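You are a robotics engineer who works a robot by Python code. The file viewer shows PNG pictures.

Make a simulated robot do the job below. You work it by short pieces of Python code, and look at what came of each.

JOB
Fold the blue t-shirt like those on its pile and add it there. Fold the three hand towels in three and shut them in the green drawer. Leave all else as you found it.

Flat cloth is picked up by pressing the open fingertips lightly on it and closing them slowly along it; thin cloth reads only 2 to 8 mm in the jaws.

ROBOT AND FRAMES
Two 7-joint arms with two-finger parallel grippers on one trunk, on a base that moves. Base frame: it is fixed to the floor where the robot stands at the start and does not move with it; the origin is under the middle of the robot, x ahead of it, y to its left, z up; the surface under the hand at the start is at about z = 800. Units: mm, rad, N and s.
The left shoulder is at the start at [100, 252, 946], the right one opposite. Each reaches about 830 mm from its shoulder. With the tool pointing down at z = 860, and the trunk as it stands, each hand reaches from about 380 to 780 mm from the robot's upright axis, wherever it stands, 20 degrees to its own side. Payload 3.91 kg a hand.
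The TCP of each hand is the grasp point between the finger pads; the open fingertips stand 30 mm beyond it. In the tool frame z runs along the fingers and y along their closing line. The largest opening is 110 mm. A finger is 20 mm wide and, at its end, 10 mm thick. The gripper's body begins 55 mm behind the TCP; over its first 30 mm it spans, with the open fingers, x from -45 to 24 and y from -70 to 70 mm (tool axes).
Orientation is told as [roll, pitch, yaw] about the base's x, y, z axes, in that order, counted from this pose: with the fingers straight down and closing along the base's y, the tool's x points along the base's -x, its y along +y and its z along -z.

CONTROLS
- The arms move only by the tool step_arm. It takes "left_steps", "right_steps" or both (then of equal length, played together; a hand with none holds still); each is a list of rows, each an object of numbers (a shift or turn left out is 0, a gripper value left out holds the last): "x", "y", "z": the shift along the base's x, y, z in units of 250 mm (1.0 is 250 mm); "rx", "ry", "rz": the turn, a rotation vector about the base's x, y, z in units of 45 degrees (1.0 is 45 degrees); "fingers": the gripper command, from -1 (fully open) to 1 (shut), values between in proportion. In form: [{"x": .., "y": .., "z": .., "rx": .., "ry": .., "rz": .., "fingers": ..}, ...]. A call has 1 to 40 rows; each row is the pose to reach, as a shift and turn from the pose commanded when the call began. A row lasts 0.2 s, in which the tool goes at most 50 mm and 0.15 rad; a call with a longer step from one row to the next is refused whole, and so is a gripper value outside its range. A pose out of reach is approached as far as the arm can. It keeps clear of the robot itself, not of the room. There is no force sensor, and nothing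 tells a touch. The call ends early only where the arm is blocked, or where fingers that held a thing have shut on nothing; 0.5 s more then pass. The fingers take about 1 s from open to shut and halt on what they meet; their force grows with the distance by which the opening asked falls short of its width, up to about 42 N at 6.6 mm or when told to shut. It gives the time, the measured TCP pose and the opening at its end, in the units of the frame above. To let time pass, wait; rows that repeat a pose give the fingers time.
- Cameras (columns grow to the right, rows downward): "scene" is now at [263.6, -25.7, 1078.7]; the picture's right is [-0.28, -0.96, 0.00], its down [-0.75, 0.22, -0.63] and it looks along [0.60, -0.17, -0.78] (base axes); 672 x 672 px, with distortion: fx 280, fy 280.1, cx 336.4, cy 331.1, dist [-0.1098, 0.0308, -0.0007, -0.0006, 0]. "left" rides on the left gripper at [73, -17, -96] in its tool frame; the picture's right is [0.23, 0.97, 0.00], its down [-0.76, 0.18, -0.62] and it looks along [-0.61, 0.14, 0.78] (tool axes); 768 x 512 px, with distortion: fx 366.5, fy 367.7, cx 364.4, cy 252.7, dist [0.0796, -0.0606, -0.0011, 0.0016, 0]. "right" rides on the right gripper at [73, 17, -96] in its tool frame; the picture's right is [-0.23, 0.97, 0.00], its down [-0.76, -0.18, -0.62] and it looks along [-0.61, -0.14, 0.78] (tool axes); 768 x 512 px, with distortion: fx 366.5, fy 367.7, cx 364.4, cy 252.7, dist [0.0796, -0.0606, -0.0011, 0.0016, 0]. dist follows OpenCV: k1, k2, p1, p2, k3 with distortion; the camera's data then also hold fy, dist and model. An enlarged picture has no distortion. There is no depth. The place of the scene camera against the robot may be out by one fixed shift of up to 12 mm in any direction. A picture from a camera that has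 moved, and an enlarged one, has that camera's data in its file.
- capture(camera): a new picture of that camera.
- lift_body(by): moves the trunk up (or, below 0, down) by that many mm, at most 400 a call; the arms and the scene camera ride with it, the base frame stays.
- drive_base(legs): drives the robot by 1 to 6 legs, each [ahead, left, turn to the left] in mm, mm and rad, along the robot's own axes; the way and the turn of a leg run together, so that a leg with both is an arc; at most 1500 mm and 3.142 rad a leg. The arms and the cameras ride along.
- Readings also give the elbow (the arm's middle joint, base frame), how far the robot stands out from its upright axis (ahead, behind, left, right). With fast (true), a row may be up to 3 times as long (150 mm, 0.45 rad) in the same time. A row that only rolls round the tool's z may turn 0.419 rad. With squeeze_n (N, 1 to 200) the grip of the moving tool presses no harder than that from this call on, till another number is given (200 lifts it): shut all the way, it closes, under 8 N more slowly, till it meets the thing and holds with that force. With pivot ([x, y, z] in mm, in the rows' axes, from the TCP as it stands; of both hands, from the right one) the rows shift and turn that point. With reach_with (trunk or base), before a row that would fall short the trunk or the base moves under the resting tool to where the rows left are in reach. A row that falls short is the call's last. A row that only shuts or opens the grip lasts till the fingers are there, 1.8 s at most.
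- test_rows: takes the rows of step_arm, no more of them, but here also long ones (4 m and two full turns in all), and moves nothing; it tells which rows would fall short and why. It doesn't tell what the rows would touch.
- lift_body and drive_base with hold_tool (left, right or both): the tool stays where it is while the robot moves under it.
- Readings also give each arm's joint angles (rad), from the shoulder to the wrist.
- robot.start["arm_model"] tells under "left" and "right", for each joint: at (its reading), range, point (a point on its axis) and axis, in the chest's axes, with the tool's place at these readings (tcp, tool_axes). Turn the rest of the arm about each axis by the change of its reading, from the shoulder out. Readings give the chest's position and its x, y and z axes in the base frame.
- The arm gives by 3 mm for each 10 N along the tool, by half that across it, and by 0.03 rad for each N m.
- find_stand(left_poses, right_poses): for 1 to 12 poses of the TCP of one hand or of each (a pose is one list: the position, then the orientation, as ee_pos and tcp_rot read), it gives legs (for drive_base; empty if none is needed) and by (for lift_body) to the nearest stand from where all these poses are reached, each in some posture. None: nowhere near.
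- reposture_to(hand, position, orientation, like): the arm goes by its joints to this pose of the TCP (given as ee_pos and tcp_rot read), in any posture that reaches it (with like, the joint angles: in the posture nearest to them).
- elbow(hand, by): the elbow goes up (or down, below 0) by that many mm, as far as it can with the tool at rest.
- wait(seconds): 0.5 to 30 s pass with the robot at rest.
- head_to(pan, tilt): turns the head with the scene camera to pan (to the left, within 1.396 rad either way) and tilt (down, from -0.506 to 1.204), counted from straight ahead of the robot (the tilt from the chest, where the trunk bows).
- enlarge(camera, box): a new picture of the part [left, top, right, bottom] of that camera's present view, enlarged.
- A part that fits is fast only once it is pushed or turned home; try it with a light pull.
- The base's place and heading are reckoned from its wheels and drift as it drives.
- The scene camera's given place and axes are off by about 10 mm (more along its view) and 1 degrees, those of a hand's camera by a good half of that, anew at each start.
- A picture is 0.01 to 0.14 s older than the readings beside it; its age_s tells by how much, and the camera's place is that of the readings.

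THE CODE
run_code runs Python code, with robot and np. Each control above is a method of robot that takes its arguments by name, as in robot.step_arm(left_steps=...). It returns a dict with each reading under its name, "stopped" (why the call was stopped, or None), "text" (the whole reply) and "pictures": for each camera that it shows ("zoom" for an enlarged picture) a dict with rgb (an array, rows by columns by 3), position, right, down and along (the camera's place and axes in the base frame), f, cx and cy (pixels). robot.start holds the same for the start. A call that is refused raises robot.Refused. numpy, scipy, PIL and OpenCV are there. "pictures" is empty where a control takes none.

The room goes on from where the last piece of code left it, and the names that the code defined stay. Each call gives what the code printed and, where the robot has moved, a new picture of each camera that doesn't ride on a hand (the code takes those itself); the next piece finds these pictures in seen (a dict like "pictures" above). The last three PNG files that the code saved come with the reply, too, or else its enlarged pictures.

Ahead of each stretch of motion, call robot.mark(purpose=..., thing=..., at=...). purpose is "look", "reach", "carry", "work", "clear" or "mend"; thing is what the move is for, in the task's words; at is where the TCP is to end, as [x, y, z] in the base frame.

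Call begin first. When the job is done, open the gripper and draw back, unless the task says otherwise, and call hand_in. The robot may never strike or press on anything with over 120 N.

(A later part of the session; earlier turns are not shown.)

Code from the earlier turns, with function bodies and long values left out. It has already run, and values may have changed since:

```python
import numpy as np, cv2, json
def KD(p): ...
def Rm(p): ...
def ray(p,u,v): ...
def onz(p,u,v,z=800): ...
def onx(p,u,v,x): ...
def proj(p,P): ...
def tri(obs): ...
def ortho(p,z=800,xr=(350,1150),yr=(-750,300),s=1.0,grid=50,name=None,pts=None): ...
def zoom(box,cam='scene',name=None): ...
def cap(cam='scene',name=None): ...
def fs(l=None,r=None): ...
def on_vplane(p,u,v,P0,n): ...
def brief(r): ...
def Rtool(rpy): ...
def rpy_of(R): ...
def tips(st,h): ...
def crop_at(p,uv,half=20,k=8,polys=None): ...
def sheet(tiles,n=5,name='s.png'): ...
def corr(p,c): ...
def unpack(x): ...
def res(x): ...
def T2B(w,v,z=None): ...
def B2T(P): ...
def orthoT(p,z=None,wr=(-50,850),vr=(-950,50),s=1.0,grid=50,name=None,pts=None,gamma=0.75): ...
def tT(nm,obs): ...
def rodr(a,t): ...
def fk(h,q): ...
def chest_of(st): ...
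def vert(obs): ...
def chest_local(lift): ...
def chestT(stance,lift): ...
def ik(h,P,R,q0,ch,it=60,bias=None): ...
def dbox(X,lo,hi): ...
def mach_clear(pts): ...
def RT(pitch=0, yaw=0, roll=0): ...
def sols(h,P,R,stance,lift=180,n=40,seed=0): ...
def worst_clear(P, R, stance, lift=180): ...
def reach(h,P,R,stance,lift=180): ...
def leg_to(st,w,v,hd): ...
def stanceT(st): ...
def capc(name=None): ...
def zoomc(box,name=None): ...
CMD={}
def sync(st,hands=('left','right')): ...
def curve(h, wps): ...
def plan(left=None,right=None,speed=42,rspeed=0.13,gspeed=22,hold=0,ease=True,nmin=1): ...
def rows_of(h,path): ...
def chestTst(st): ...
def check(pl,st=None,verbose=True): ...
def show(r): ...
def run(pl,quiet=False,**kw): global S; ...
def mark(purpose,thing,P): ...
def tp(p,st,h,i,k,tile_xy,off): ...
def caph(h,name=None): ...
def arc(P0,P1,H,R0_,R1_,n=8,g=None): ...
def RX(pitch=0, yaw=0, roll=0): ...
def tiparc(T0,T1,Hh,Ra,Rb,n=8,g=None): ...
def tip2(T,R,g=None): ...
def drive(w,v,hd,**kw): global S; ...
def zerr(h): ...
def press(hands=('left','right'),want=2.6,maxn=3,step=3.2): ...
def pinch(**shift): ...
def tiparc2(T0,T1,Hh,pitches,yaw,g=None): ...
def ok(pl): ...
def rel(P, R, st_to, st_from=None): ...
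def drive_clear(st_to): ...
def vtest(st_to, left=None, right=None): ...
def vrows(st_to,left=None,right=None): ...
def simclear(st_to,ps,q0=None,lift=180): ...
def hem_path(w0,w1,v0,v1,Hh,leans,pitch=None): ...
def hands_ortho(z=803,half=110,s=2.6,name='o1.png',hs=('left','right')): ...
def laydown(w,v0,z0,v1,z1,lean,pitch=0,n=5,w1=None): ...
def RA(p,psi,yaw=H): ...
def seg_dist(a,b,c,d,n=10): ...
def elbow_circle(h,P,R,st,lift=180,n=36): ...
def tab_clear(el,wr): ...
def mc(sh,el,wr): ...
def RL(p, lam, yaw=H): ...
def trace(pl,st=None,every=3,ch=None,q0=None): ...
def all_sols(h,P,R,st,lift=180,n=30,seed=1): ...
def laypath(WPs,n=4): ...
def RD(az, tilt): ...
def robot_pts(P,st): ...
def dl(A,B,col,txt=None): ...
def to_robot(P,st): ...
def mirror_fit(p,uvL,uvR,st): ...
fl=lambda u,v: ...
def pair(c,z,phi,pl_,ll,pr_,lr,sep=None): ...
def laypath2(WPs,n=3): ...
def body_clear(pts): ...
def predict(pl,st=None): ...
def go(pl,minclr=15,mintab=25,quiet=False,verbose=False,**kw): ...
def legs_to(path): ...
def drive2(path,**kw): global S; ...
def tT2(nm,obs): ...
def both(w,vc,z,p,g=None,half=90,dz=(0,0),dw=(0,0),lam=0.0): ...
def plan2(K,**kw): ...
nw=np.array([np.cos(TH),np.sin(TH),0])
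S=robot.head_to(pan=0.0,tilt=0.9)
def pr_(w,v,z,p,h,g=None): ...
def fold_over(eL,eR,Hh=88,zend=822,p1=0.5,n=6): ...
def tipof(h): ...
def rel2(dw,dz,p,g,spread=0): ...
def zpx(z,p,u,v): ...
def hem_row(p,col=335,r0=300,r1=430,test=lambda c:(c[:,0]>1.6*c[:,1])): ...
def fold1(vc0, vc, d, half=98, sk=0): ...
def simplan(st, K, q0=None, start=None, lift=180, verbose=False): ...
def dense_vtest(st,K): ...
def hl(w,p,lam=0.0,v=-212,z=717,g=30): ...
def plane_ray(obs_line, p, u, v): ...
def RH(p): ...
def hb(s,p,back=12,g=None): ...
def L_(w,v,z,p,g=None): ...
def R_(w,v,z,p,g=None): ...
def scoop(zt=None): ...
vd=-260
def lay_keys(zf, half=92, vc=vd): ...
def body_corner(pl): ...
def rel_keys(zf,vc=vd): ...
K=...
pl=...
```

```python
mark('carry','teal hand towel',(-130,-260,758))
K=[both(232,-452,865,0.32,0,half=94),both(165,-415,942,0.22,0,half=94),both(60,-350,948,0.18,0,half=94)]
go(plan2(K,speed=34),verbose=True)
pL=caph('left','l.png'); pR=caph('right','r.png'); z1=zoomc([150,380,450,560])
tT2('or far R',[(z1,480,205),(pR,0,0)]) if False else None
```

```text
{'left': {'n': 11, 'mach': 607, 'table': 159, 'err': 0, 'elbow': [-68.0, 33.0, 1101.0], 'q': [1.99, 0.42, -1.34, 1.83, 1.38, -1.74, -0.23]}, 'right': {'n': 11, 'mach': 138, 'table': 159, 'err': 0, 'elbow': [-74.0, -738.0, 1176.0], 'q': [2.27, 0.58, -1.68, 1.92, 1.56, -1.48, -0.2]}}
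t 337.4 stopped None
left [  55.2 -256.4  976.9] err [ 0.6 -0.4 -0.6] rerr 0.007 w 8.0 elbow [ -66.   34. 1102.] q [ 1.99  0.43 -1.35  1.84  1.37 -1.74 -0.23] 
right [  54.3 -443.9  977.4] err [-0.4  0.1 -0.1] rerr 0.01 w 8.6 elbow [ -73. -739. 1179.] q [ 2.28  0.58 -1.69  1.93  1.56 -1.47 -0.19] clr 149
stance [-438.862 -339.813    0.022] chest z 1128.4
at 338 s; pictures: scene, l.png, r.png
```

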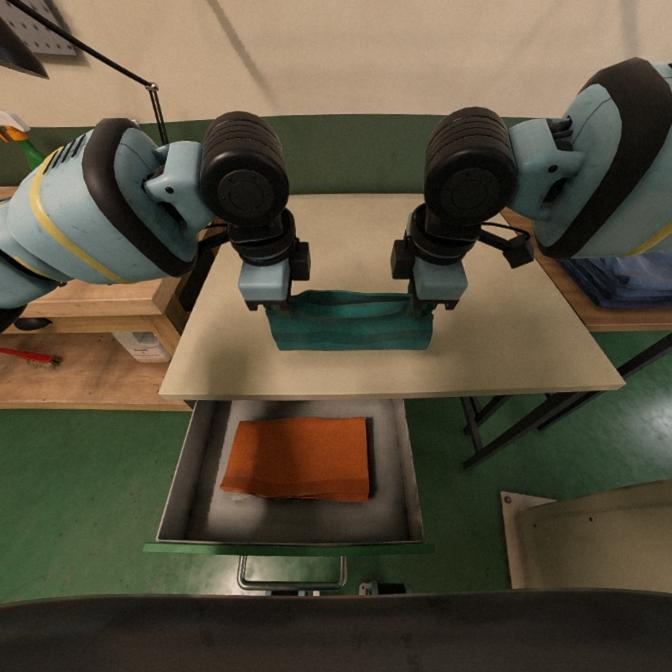

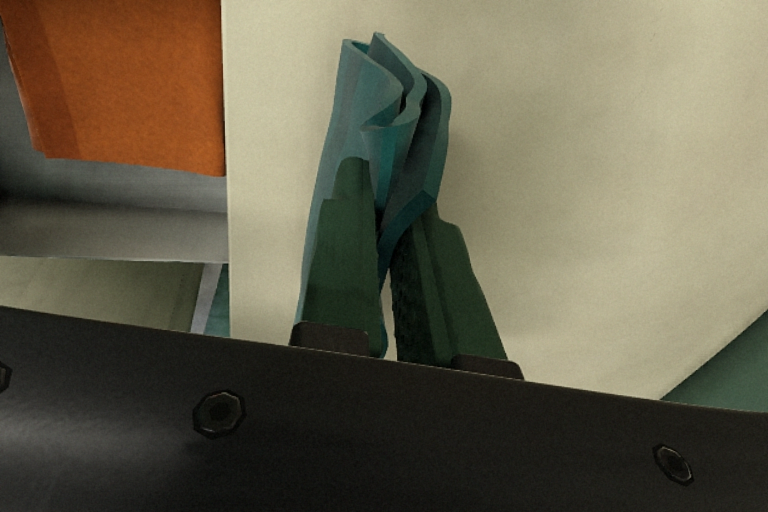

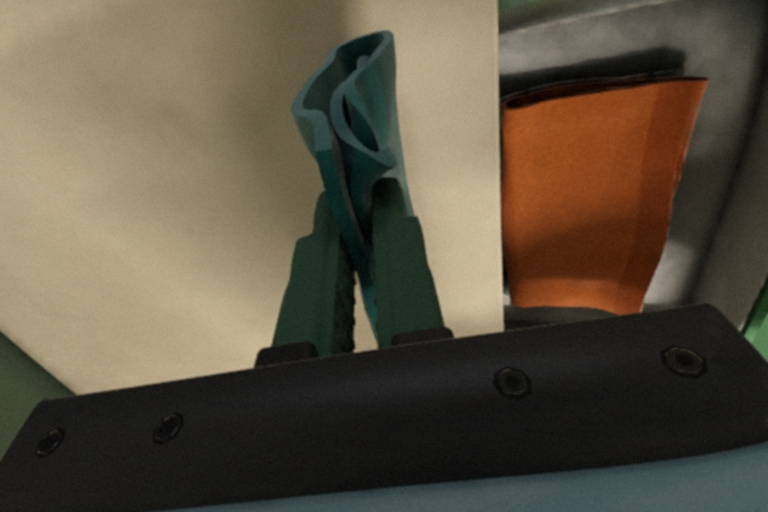

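```python
X=tT2('orange near R',[(z1,488,370),(pR,707,79)]); X2=tT2('orange near R (L cam)',[(z1,488,370),(pL,36,150)])
zs=min(max((X[2]+X2[2])/2,700),725); print('stack top',zs)
ze=zs+17
K=[both(0,-300,948,0.16,0,half=94),both(-50,-266,935,0.15,0,half=94),both(-60,vd+2,892,0.25,0,half=94),both(-38,vd+2,ze+95,0.48,0,half=94),both(-73,vd+2,ze+52,0.45,0,half=94),both(-124,vd+2,ze,0.33,0,half=94)]
go(plan2(K,speed=30),verbose=True)
pL=caph('left','l.png'); pR=caph('right','r.png'); z1=zoomc([200,380,420,540],'z1.png')
```

```text
orange near R [-150. -387.  726.] [0.4 0.4]
orange near R (L cam) [-152. -385.  725.] [3. 3.]
stack top 725
{'left': {'n': 14, 'mach': 649, 'table': 178, 'err': 7, 'elbow': [-163.0, 138.0, 996.0], 'q': [1.59, 0.8, -1.85, 2.48, 0.55, -1.54, 0.19]}, 'right': {'n': 14, 'mach': 155, 'table': 177, 'err': 0, 'elbow': [-36.0, -590.0, 1065.0], 'q': [1.95, 0.11, -2.1, 2.23, 0.87, -1.45, 0.74]}}
t 341.5 stopped None
left [-133.5 -164.2  769.6] err [ 0.2 -0.2 -0.8] rerr 0.003 w 7.9 elbow [-181.  144.  975.] q [ 1.47  0.82 -1.73  2.49  0.52 -1.59  0.12] 
right [-134.  -351.6  770.3] err [-0.2  0.4 -0.1] rerr 0.005 w 8.5 elbow [ -36. -590. 1065.] q [ 1.95  0.11 -2.1   2.23  0.87 -1.45  0.74] clr 217
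stance [-438.862 -339.813    0.022] chest z 1128.4
at 342 s; pictures: scene, l.png, r.png, z1.png
```

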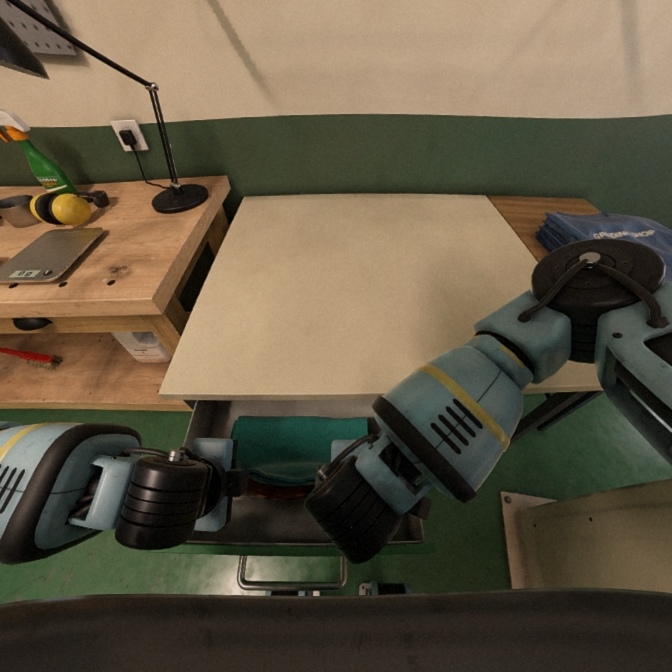

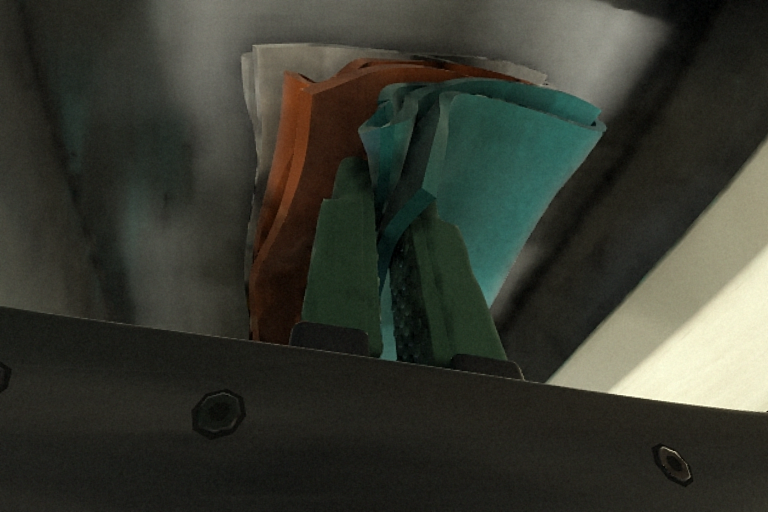

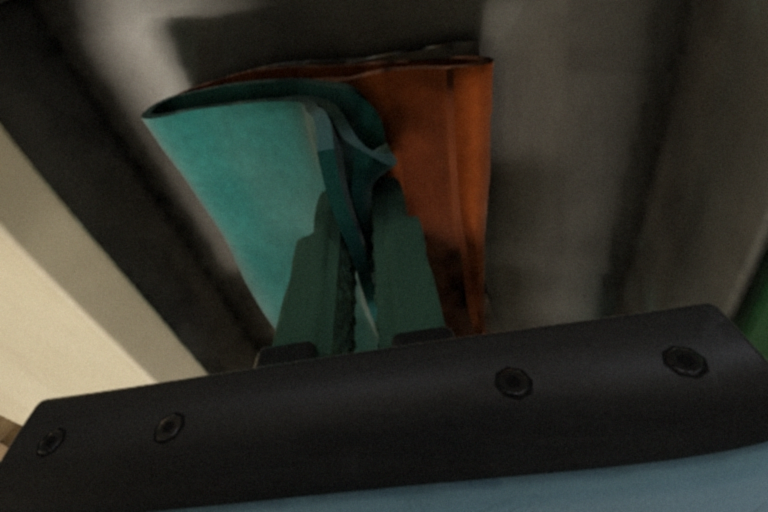

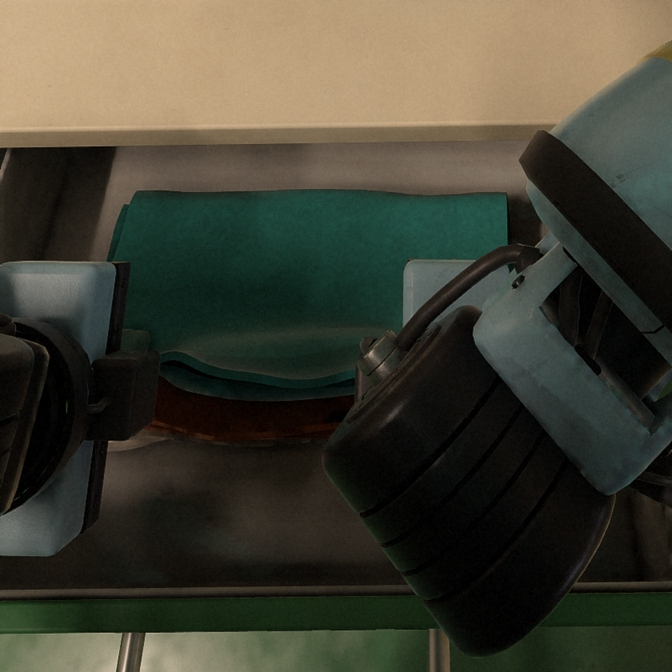

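```python
mark('clear','teal hand towel',(-190,-225,880))
vq=vd+2
K=[both(-129,vq,744,0.27,30,half=94),both(-148,vq,768,0.08,38,half=94),both(-150,vq,825,-0.05,38,half=96)]
Lk=[k[0] for k in K]+[L_(-205,-215,850,-0.32,14)]
Rk=[k[1] for k in K]+[R_(-110,-470,905,0.05,44)]
pl=plan(left=Lk,right=Rk,speed=40,gspeed=15)
go(pl,verbose=True)
pL=caph('left','l.png'); pR=caph('right','r.png'); z1=zoomc([200,380,420,540],'z1.png')
```

```text
{'left': {'n': 11, 'mach': 649, 'table': 147, 'err': 2, 'elbow': [-113.0, 90.0, 1018.0], 'q': [1.7, 0.62, -1.45, 2.42, 1.62, -1.67, 0.21]}, 'right': {'n': 11, 'mach': 109, 'table': 176, 'err': 0, 'elbow': [-93.0, -774.0, 1170.0], 'q': [2.27, 0.7, -1.76, 2.46, 1.58, -1.43, 0.2]}}
t 344.3 stopped None
left [-196.  -215.   877.9] err [-0.5 -0.  -0.6] rerr 0.005 w 13.7 elbow [-111.   90. 1017.] q [ 1.7   0.61 -1.45  2.43  1.62 -1.67  0.22] 
right [-112.  -470.3  934.8] err [-0.5 -0.3 -0.2] rerr 0.008 w 43.5 elbow [ -93. -776. 1167.] q [ 2.27  0.71 -1.74  2.46  1.59 -1.43  0.19] clr 108
stance [-438.862 -339.813    0.022] chest z 1126.9
at 344 s; pictures: scene, l.png, r.png, z1.png
```

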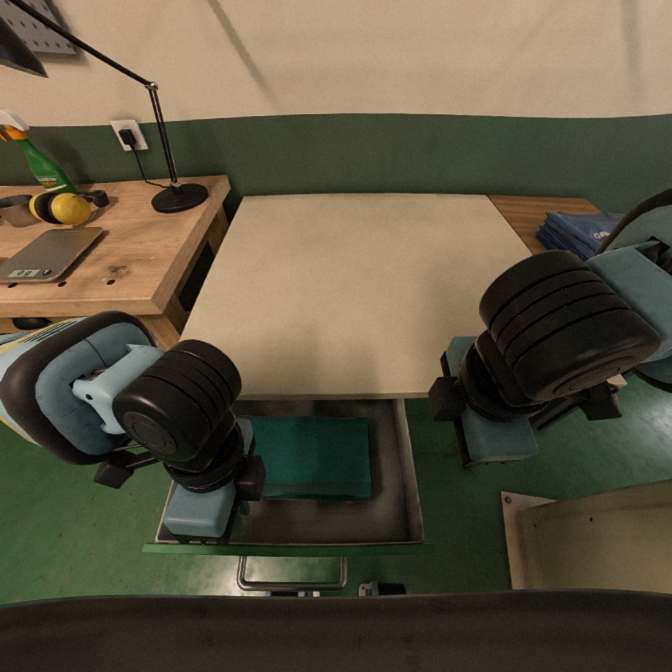

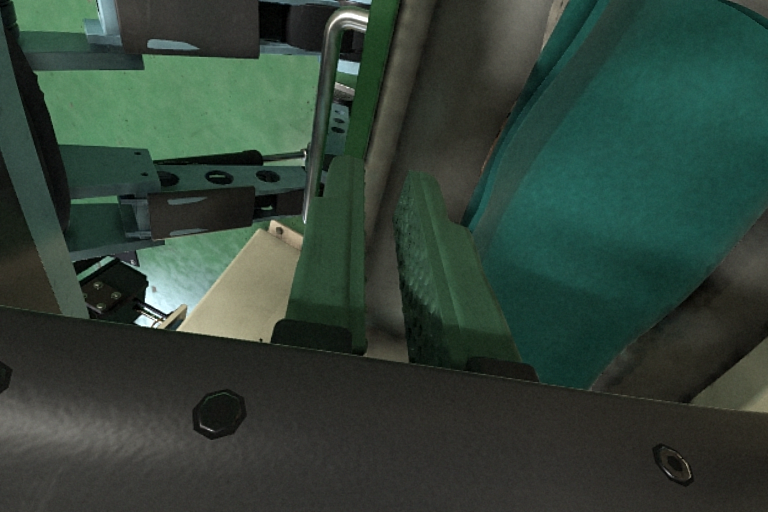

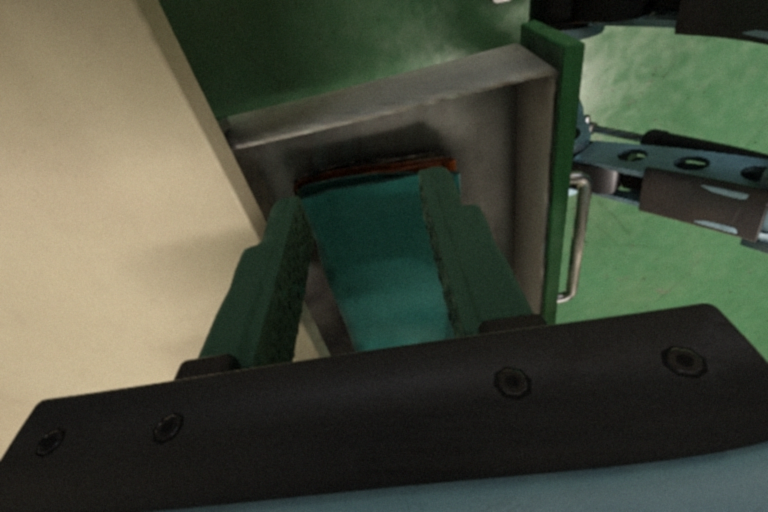

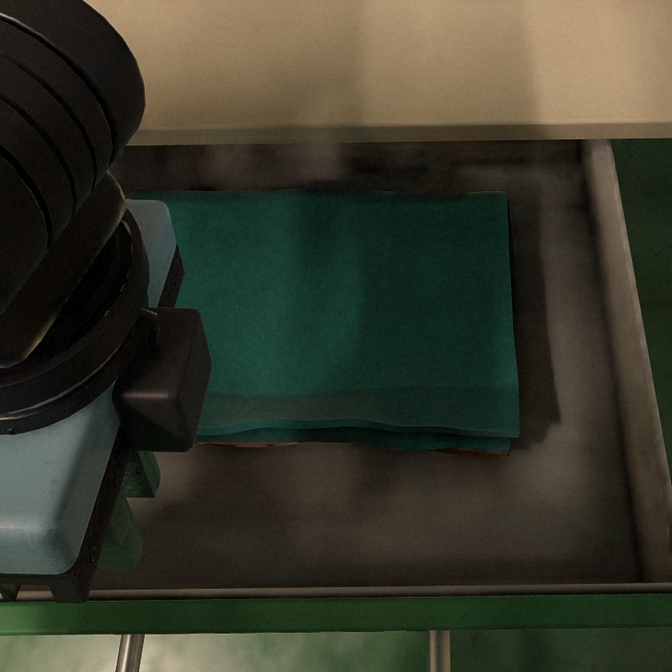

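```python
tT2('teal near R',[(z1,519,435),(pR,461,175)]); tT2('teal far R',[(z1,508,194),(pR,297,194)])
zl=zoom([430,0,690,260],'left','z2.png'); zr=zoom([270,120,490,260],'right','z3.png')
print('underside',[B2T(on_vplane(z1,u,v,T2B(w,0,0),nw)).round() for u,v,w in [(200,144,-4),(560,140,2)]])
```

```text
teal near R [-163. -389.  749.] [3.4 3.4]
teal far R [ -21. -391.  732.] [1.7 1.7]
underside [array([  -4., -190.,  772.]), array([   2., -423.,  770.])]
at 344 s; pictures: z2.png, z3.png
```

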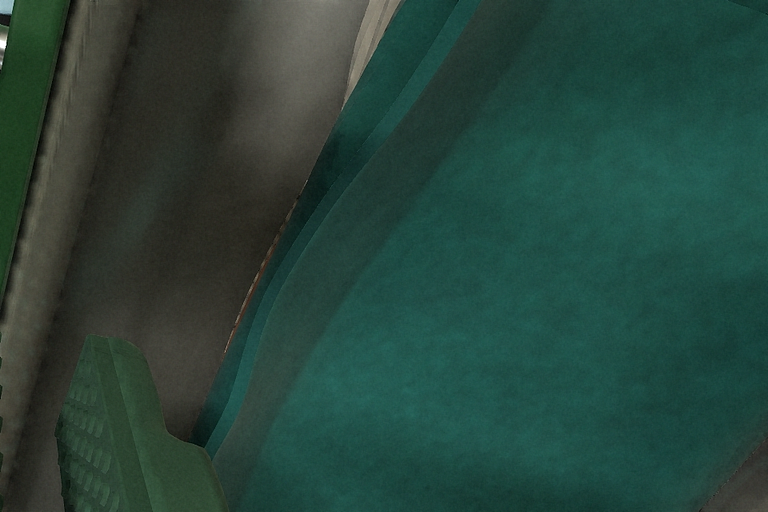

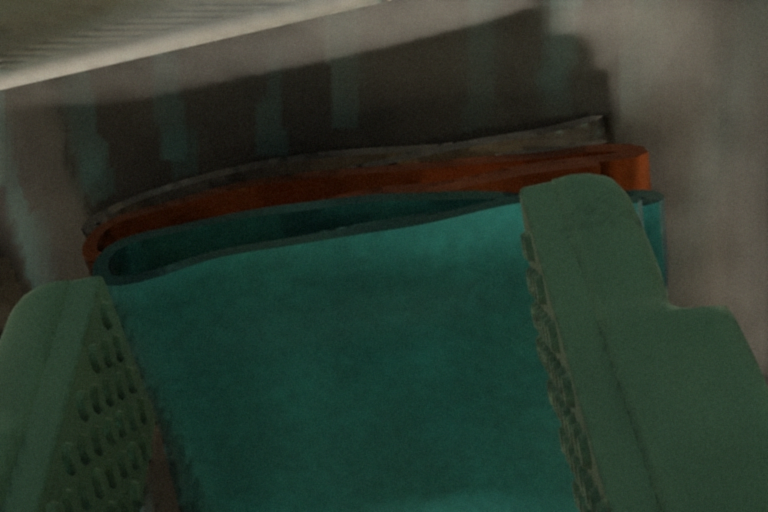

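```python
cur=np.array([(480,0),(450,45),(400,125),(330,215),(290,272),(268,315),(255,380),(240,415),(215,460)],float)
from scipy.interpolate import interp1d
fx=interp1d(cur[:,1],cur[:,0],bounds_error=False)
for u,v in [(200,428),(230,427),(260,424),(330,419),(400,423)]:
    best=[]
    for z in range(720,790):
        X=onz(z1,u,v,z); q=proj(zl,X)[0]; e=abs(q[0]-fx(q[1]))
        if np.isfinite(e): best.append((round(float(e),1),z,B2T(X)[:2].round().tolist()))
    print((u,v),sorted(best)[:2])
```

```text
(200, 428) [(24.9, 728, [-156.0, -208.0]), (25.0, 729, [-156.0, -209.0])]
(230, 427) [(20.0, 720, [-154.0, -224.0]), (20.0, 721, [-154.0, -224.0])]
(260, 424) [(25.4, 720, [-153.0, -241.0]), (25.9, 721, [-153.0, -241.0])]
(330, 419) [(21.3, 726, [-150.0, -282.0]), (21.4, 724, [-150.0, -282.0])]
(400, 423) []
at 344 s; pictures: none, as the robot has not moved
```

```python
def LP(w,v,z,p,g=0): return tip2((w,v,z),RH(p),g)
Lk=[LP(-266,-262,812,-0.36,2),LP(-270,-274,748,-0.06,0),LP(-250,-274,744,0.05),LP(-190,-270,743,0.24),LP(-120,-268,742,0.46)]
pl=plan(left=Lk,speed=28)
print(predict(pl),ok(pl)); print([np.round(P+30*R[:,2]).tolist() for P,R,g in pl['left']])
```

```text
{'left': {'n': 12, 'mach': 567, 'table': 106, 'err': 0, 'elbow': [-84.0, 4.0, 986.0], 'q': [1.69, 0.33, -1.98, 2.35, 0.55, -1.72, 0.55]}} (True, 'every row is in reach')
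[[-216.0, -223.0, 848.0], [-236.0, -238.0, 840.0], [-256.0, -253.0, 826.0], [-267.0, -263.0, 808.0], [-271.0, -270.0, 776.0], [-270.0, -274.0, 749.0], [-249.0, -274.0, 744.0], [-220.0, -272.0, 743.0], [-188.0, -270.0, 743.0], [-157.0, -269.0, 743.0], [-132.0, -268.0, 742.0], [-120.0, -268.0, 742.0]]
at 344 s; pictures: scene
```

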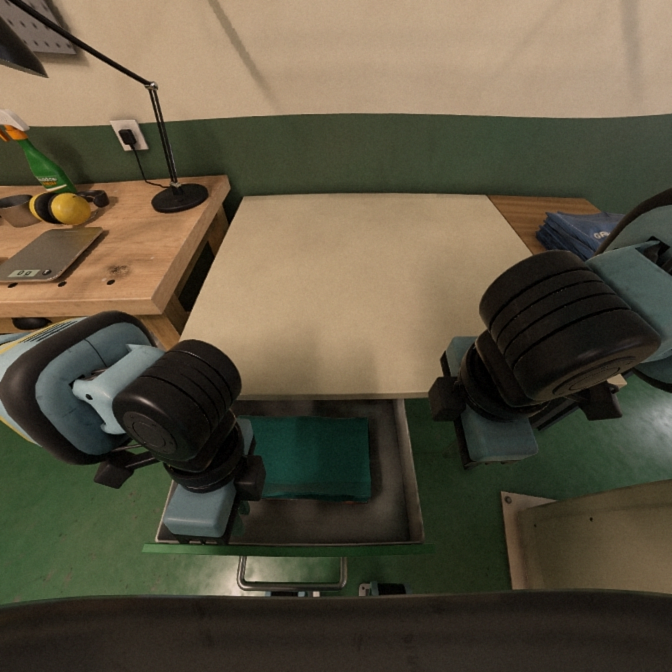

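```python
mark('reach','green drawer',(-262,-274,775))
go(plan(left=[LP(-266,-262,812,-0.36,2),LP(-270,-274,756,-0.1,0),LP(-262,-274,745,0.0,0)],speed=32),quiet=True)
mark('work','green drawer',(-31,-265,765))
go(plan(left=[LP(-250,-274,744,0.05),LP(-190,-272,743,0.24),LP(-122,-270,742,0.46)],speed=22))
pL=caph('left','l.png'); pR=caph('right','r.png'); z1=zoomc([180,360,420,520],'z1.png')
```

```text
t 348.1 stopped None
left [-137.3 -270.7  767.4] err [-1.9 -0.4 -1.5] rerr 0.01 w 0.0 elbow [-85.   1. 983.] q [ 1.68  0.32 -1.98  2.35  0.56 -1.72  0.55] 
right [-112.1 -470.3  935. ] err [-0.6 -0.3  0. ] rerr 0.008 w 43.5 elbow [ -93. -775. 1167.] q [ 2.27  0.71 -1.74  2.46  1.59 -1.43  0.19] clr 107
stance [-438.862 -339.813    0.022] chest z 1126.8
at 348 s; pictures: scene, l.png, r.png, z1.png
```

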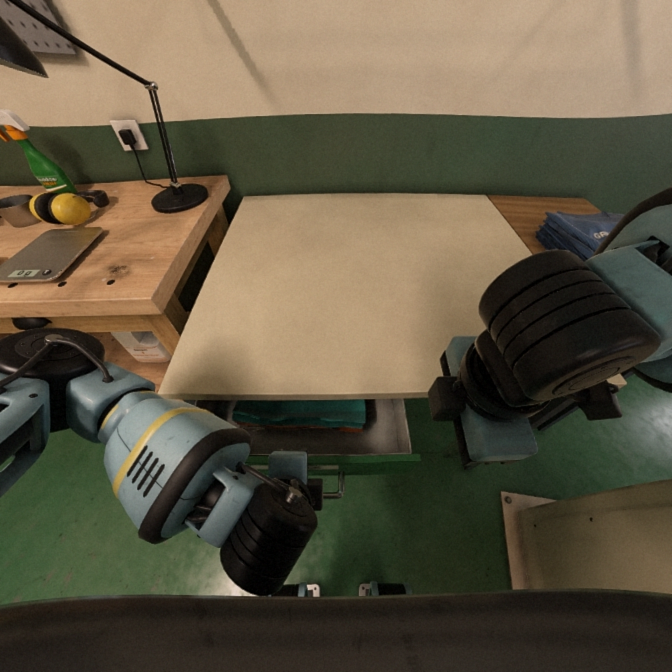

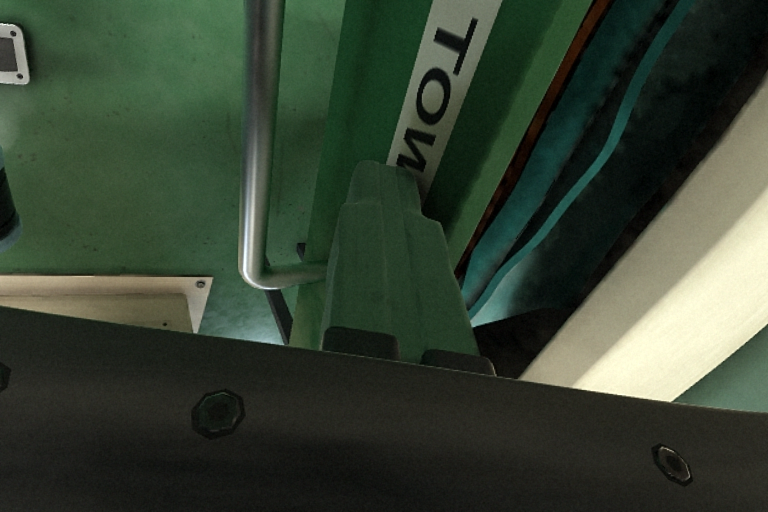

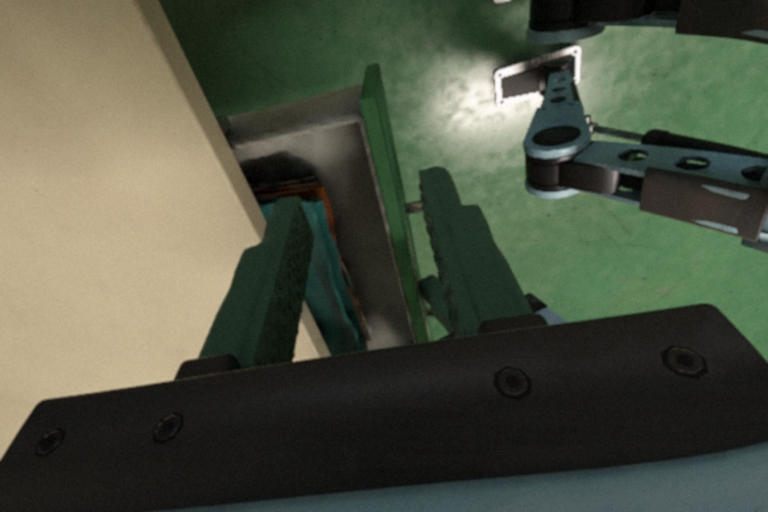

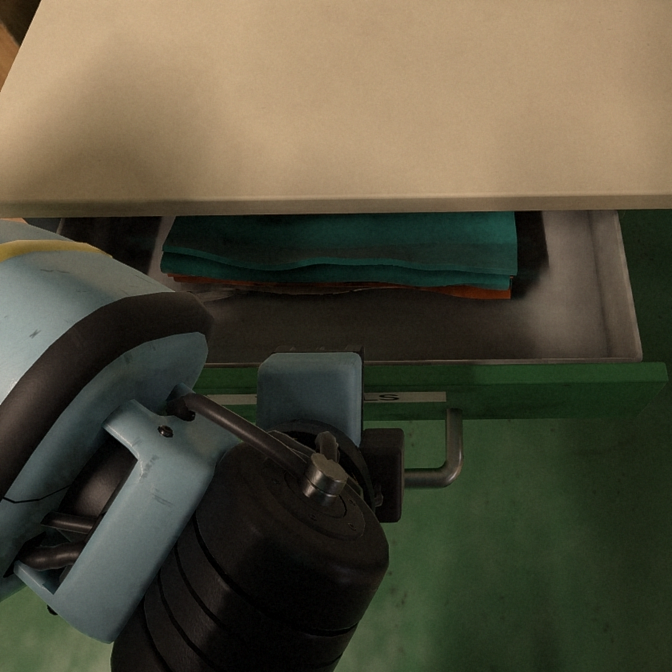

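```python
print('panel',B2T(onz(z1,660,363,768)).round(1),B2T(onz(z1,667,380,768)).round(1),'handle',B2T(onz(z1,420,478,702)).round(1))
go(plan(left=[LP(-65,-268,742,0.62),LP(-24,-267,742,0.7)],speed=20),quiet=True)
print(np.round(B2T(S['left_ee_pos'])-CMD['left'][0],1))
e0=(B2T(S['left_ee_pos'])-CMD['left'][0])[0]
go(plan(left=[LP(-10,-266.5,742,0.7)],speed=5,ease=False,hold=1))
pL=caph('left','l.png'); z1=zoomc([180,360,420,520],'z1.png')
```

```text
panel [ -98.  -468.2  768. ] [-107.8 -470.7  768. ] handle [-152.3 -319.1  702. ]
[-1.5 -0.5 -1.1]
t 350.9 stopped None
left [ -30.9 -267.8  763.7] err [-1.5 -0.8 -1.2] rerr 0.011 w 0.0 elbow [ -78.   13. 1009.] q [ 1.76  0.36 -2.02  2.15  0.38 -1.58  0.45] 
right [-112.2 -470.5  934.9] err [-0.7 -0.5 -0.1] rerr 0.007 w 43.5 elbow [ -93. -775. 1167.] q [ 2.27  0.71 -1.74  2.46  1.59 -1.43  0.19] clr 107
stance [-438.971 -339.903    0.022] chest z 1126.7
at 351 s; pictures: scene, l.png, z1.png
```

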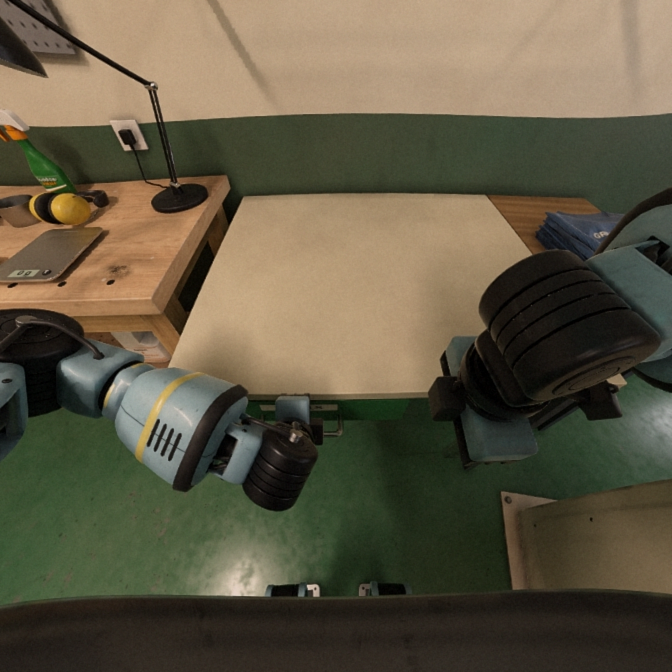

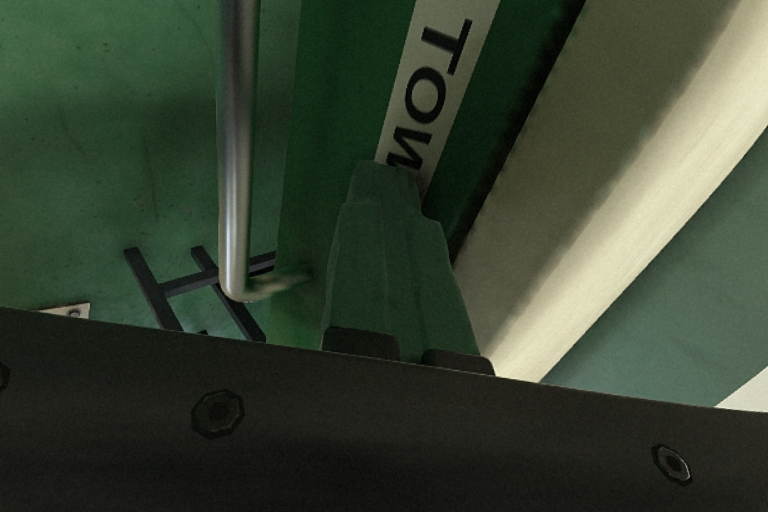

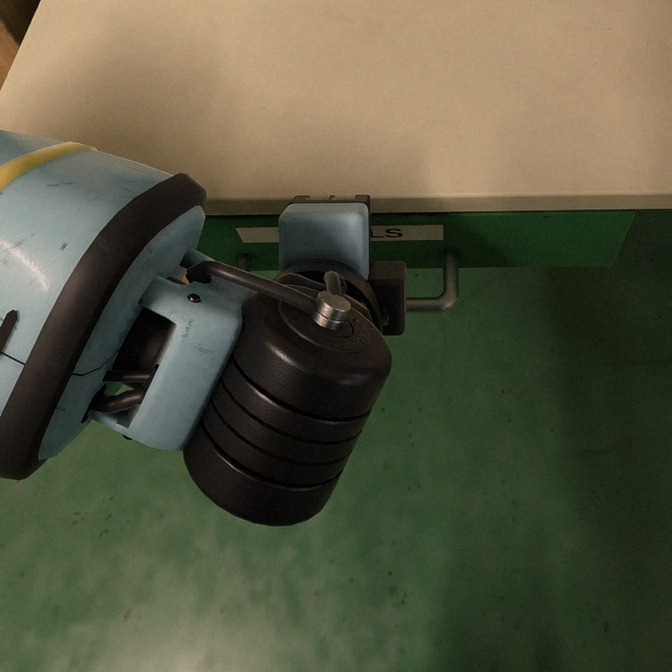

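```python
z1=zoomc([170,370,430,530],'z1.png')
g=z1['rgb'].astype(float).mean(2)
col=g[265:300,405:425].mean(1); print([(265+i,round(c)) for i,c in enumerate(col)])
col=g[200:232,420:432].mean(1); print([(200+i,round(c)) for i,c in enumerate(col)])
print(B2T(onz(z1,420,280,702))-B2T(onz(z1,420,281,702)))
```

```text
[(265, 46), (266, 45), (267, 46), (268, 47), (269, 47), (270, 47), (271, 47), (272, 53), (273, 42), (274, 13), (275, 21), (276, 43), (277, 58), (278, 60), (279, 58), (280, 49), (281, 38), (282, 30), (283, 27), (284, 24), (285, 25), (286, 27), (287, 36), (288, 44), (289, 47), (290, 52), (291, 50), (292, 50), (293, 50), (294, 50), (295, 50), (296, 50), (297, 50), (298, 51), (299, 50)]
[(200, 17), (201, 17), (202, 17), (203, 17), (204, 18), (205, 16), (206, 14), (207, 40), (208, 60), (209, 57), (210, 57), (211, 59), (212, 58), (213, 57), (214, 57), (215, 57), (216, 56), (217, 57), (218, 57), (219, 58), (220, 58), (221, 31), (222, 15), (223, 19), (224, 18), (225, 17), (226, 17), (227, 19), (228, 19), (229, 17), (230, 16), (231, 15)]
[0.799 0.021 0.   ]
at 351 s; pictures: z1.png
```

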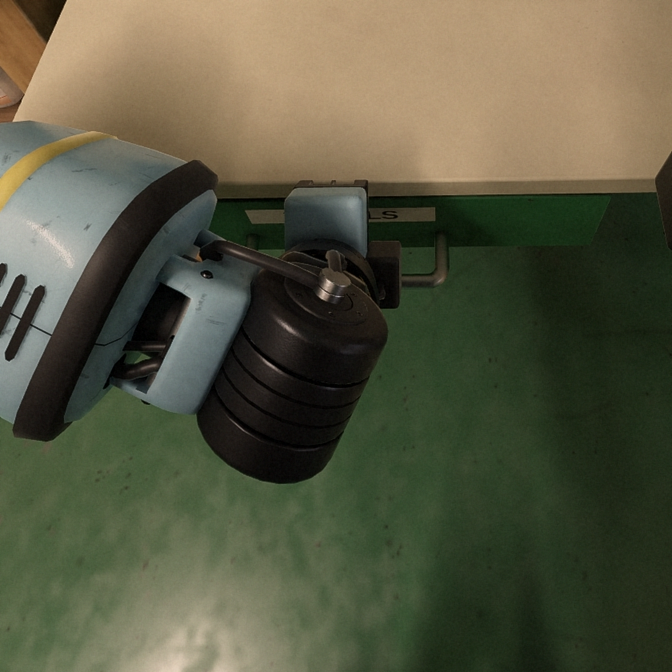

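```python
go(plan(left=[LP(-7,-266.5,742,0.7)],speed=5,ease=False,hold=1))
mark('clear','green drawer',(-135,-215,900))
pl=plan(left=[LP(-45,-264,765,0.62,0),LP(-100,-240,830,0.3,50),LP(-130,-215,875,0.05,100)],right=[(CMD['right'][0],),R_(-116,-468,900,0.02,70),R_(-130,-462,880,-0.03,100)],speed=40,gspeed=22)
go(pl,verbose=True)
z1=zoomc([170,370,430,530],'z1.png'); z2=zoomc([500,170,670,340],'z2.png')
```

```text
t 351.5 stopped None
left [ -30.8 -267.8  763.8] err [-4.4 -0.8 -1.1] rerr 0.014 w 0.0 elbow [ -78.   13. 1009.] q [ 1.76  0.35 -2.01  2.15  0.38 -1.58  0.45] 
right [-112.5 -470.1  935. ] err [-1.  -0.1  0. ] rerr 0.005 w 43.5 elbow [ -93. -775. 1167.] q [ 2.27  0.71 -1.74  2.46  1.59 -1.43  0.19] clr 107
stance [-439.061 -339.794    0.022] chest z 1126.6
{'left': {'n': 8, 'mach': 591, 'table': 116, 'err': 0, 'elbow': [-97.0, 90.0, 1084.0], 'q': [1.95, 0.62, -1.55, 2.46, 1.43, -1.63, 0.26]}, 'right': {'n': 8, 'mach': 109, 'table': 265, 'err': 0, 'elbow': [-84.0, -764.0, 1151.0], 'q': [2.21, 0.67, -1.78, 2.45, 1.58, -1.4, 0.22]}}
t 353.7 stopped None
left [-131.  -215.7  904.9] err [ 0.5 -0.7 -0.1] rerr 0.001 w 100.0 elbow [ -95.   89. 1087.] q [ 1.96  0.61 -1.56  2.46  1.42 -1.62  0.27] 
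right [-129.2 -461.9  909.4] err [-0.1  0.1 -0.6] rerr 0.003 w 100.0 elbow [ -83. -764. 1150.] q [ 2.2   0.66 -1.78  2.45  1.57 -1.4   0.22] clr 122
stance [-438.862 -339.813    0.022] chest z 1128.0
at 354 s; pictures: scene, z1.png, z2.png
```

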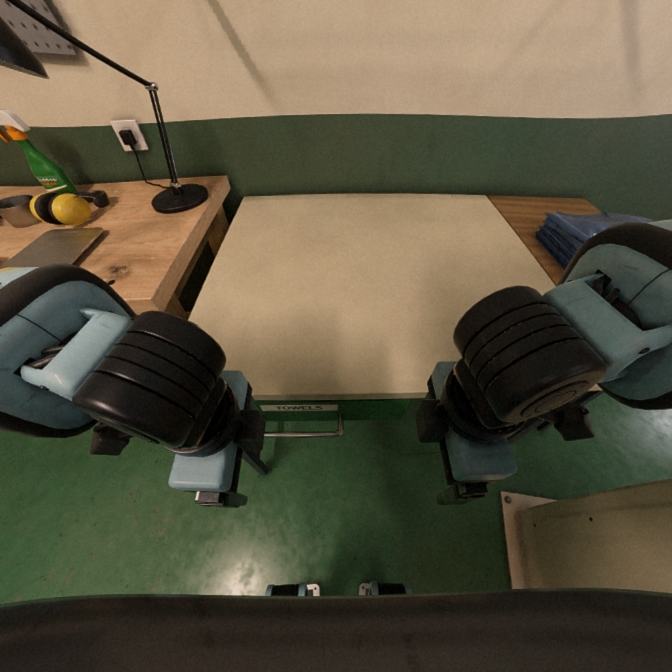

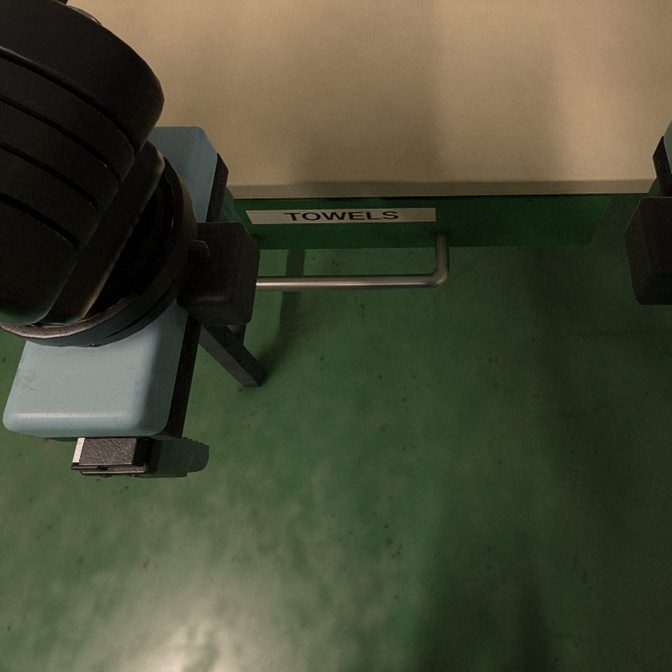

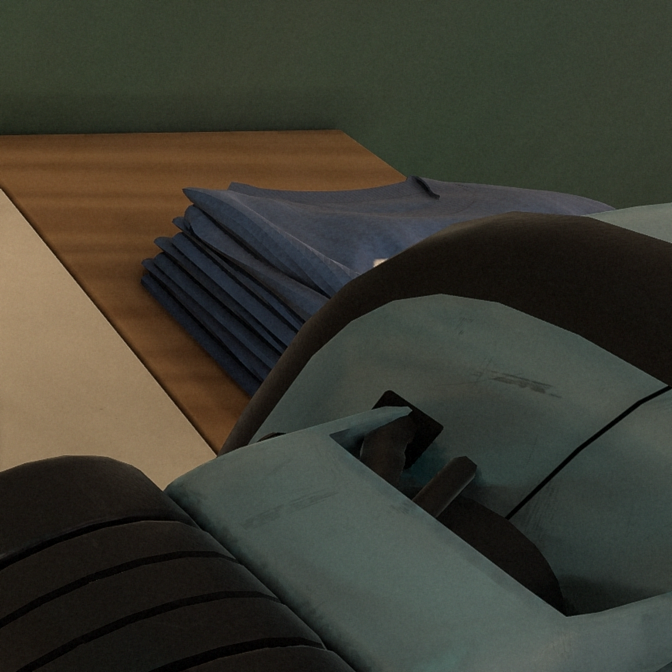

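Request:
hand_in()

```text
Handed in.
```

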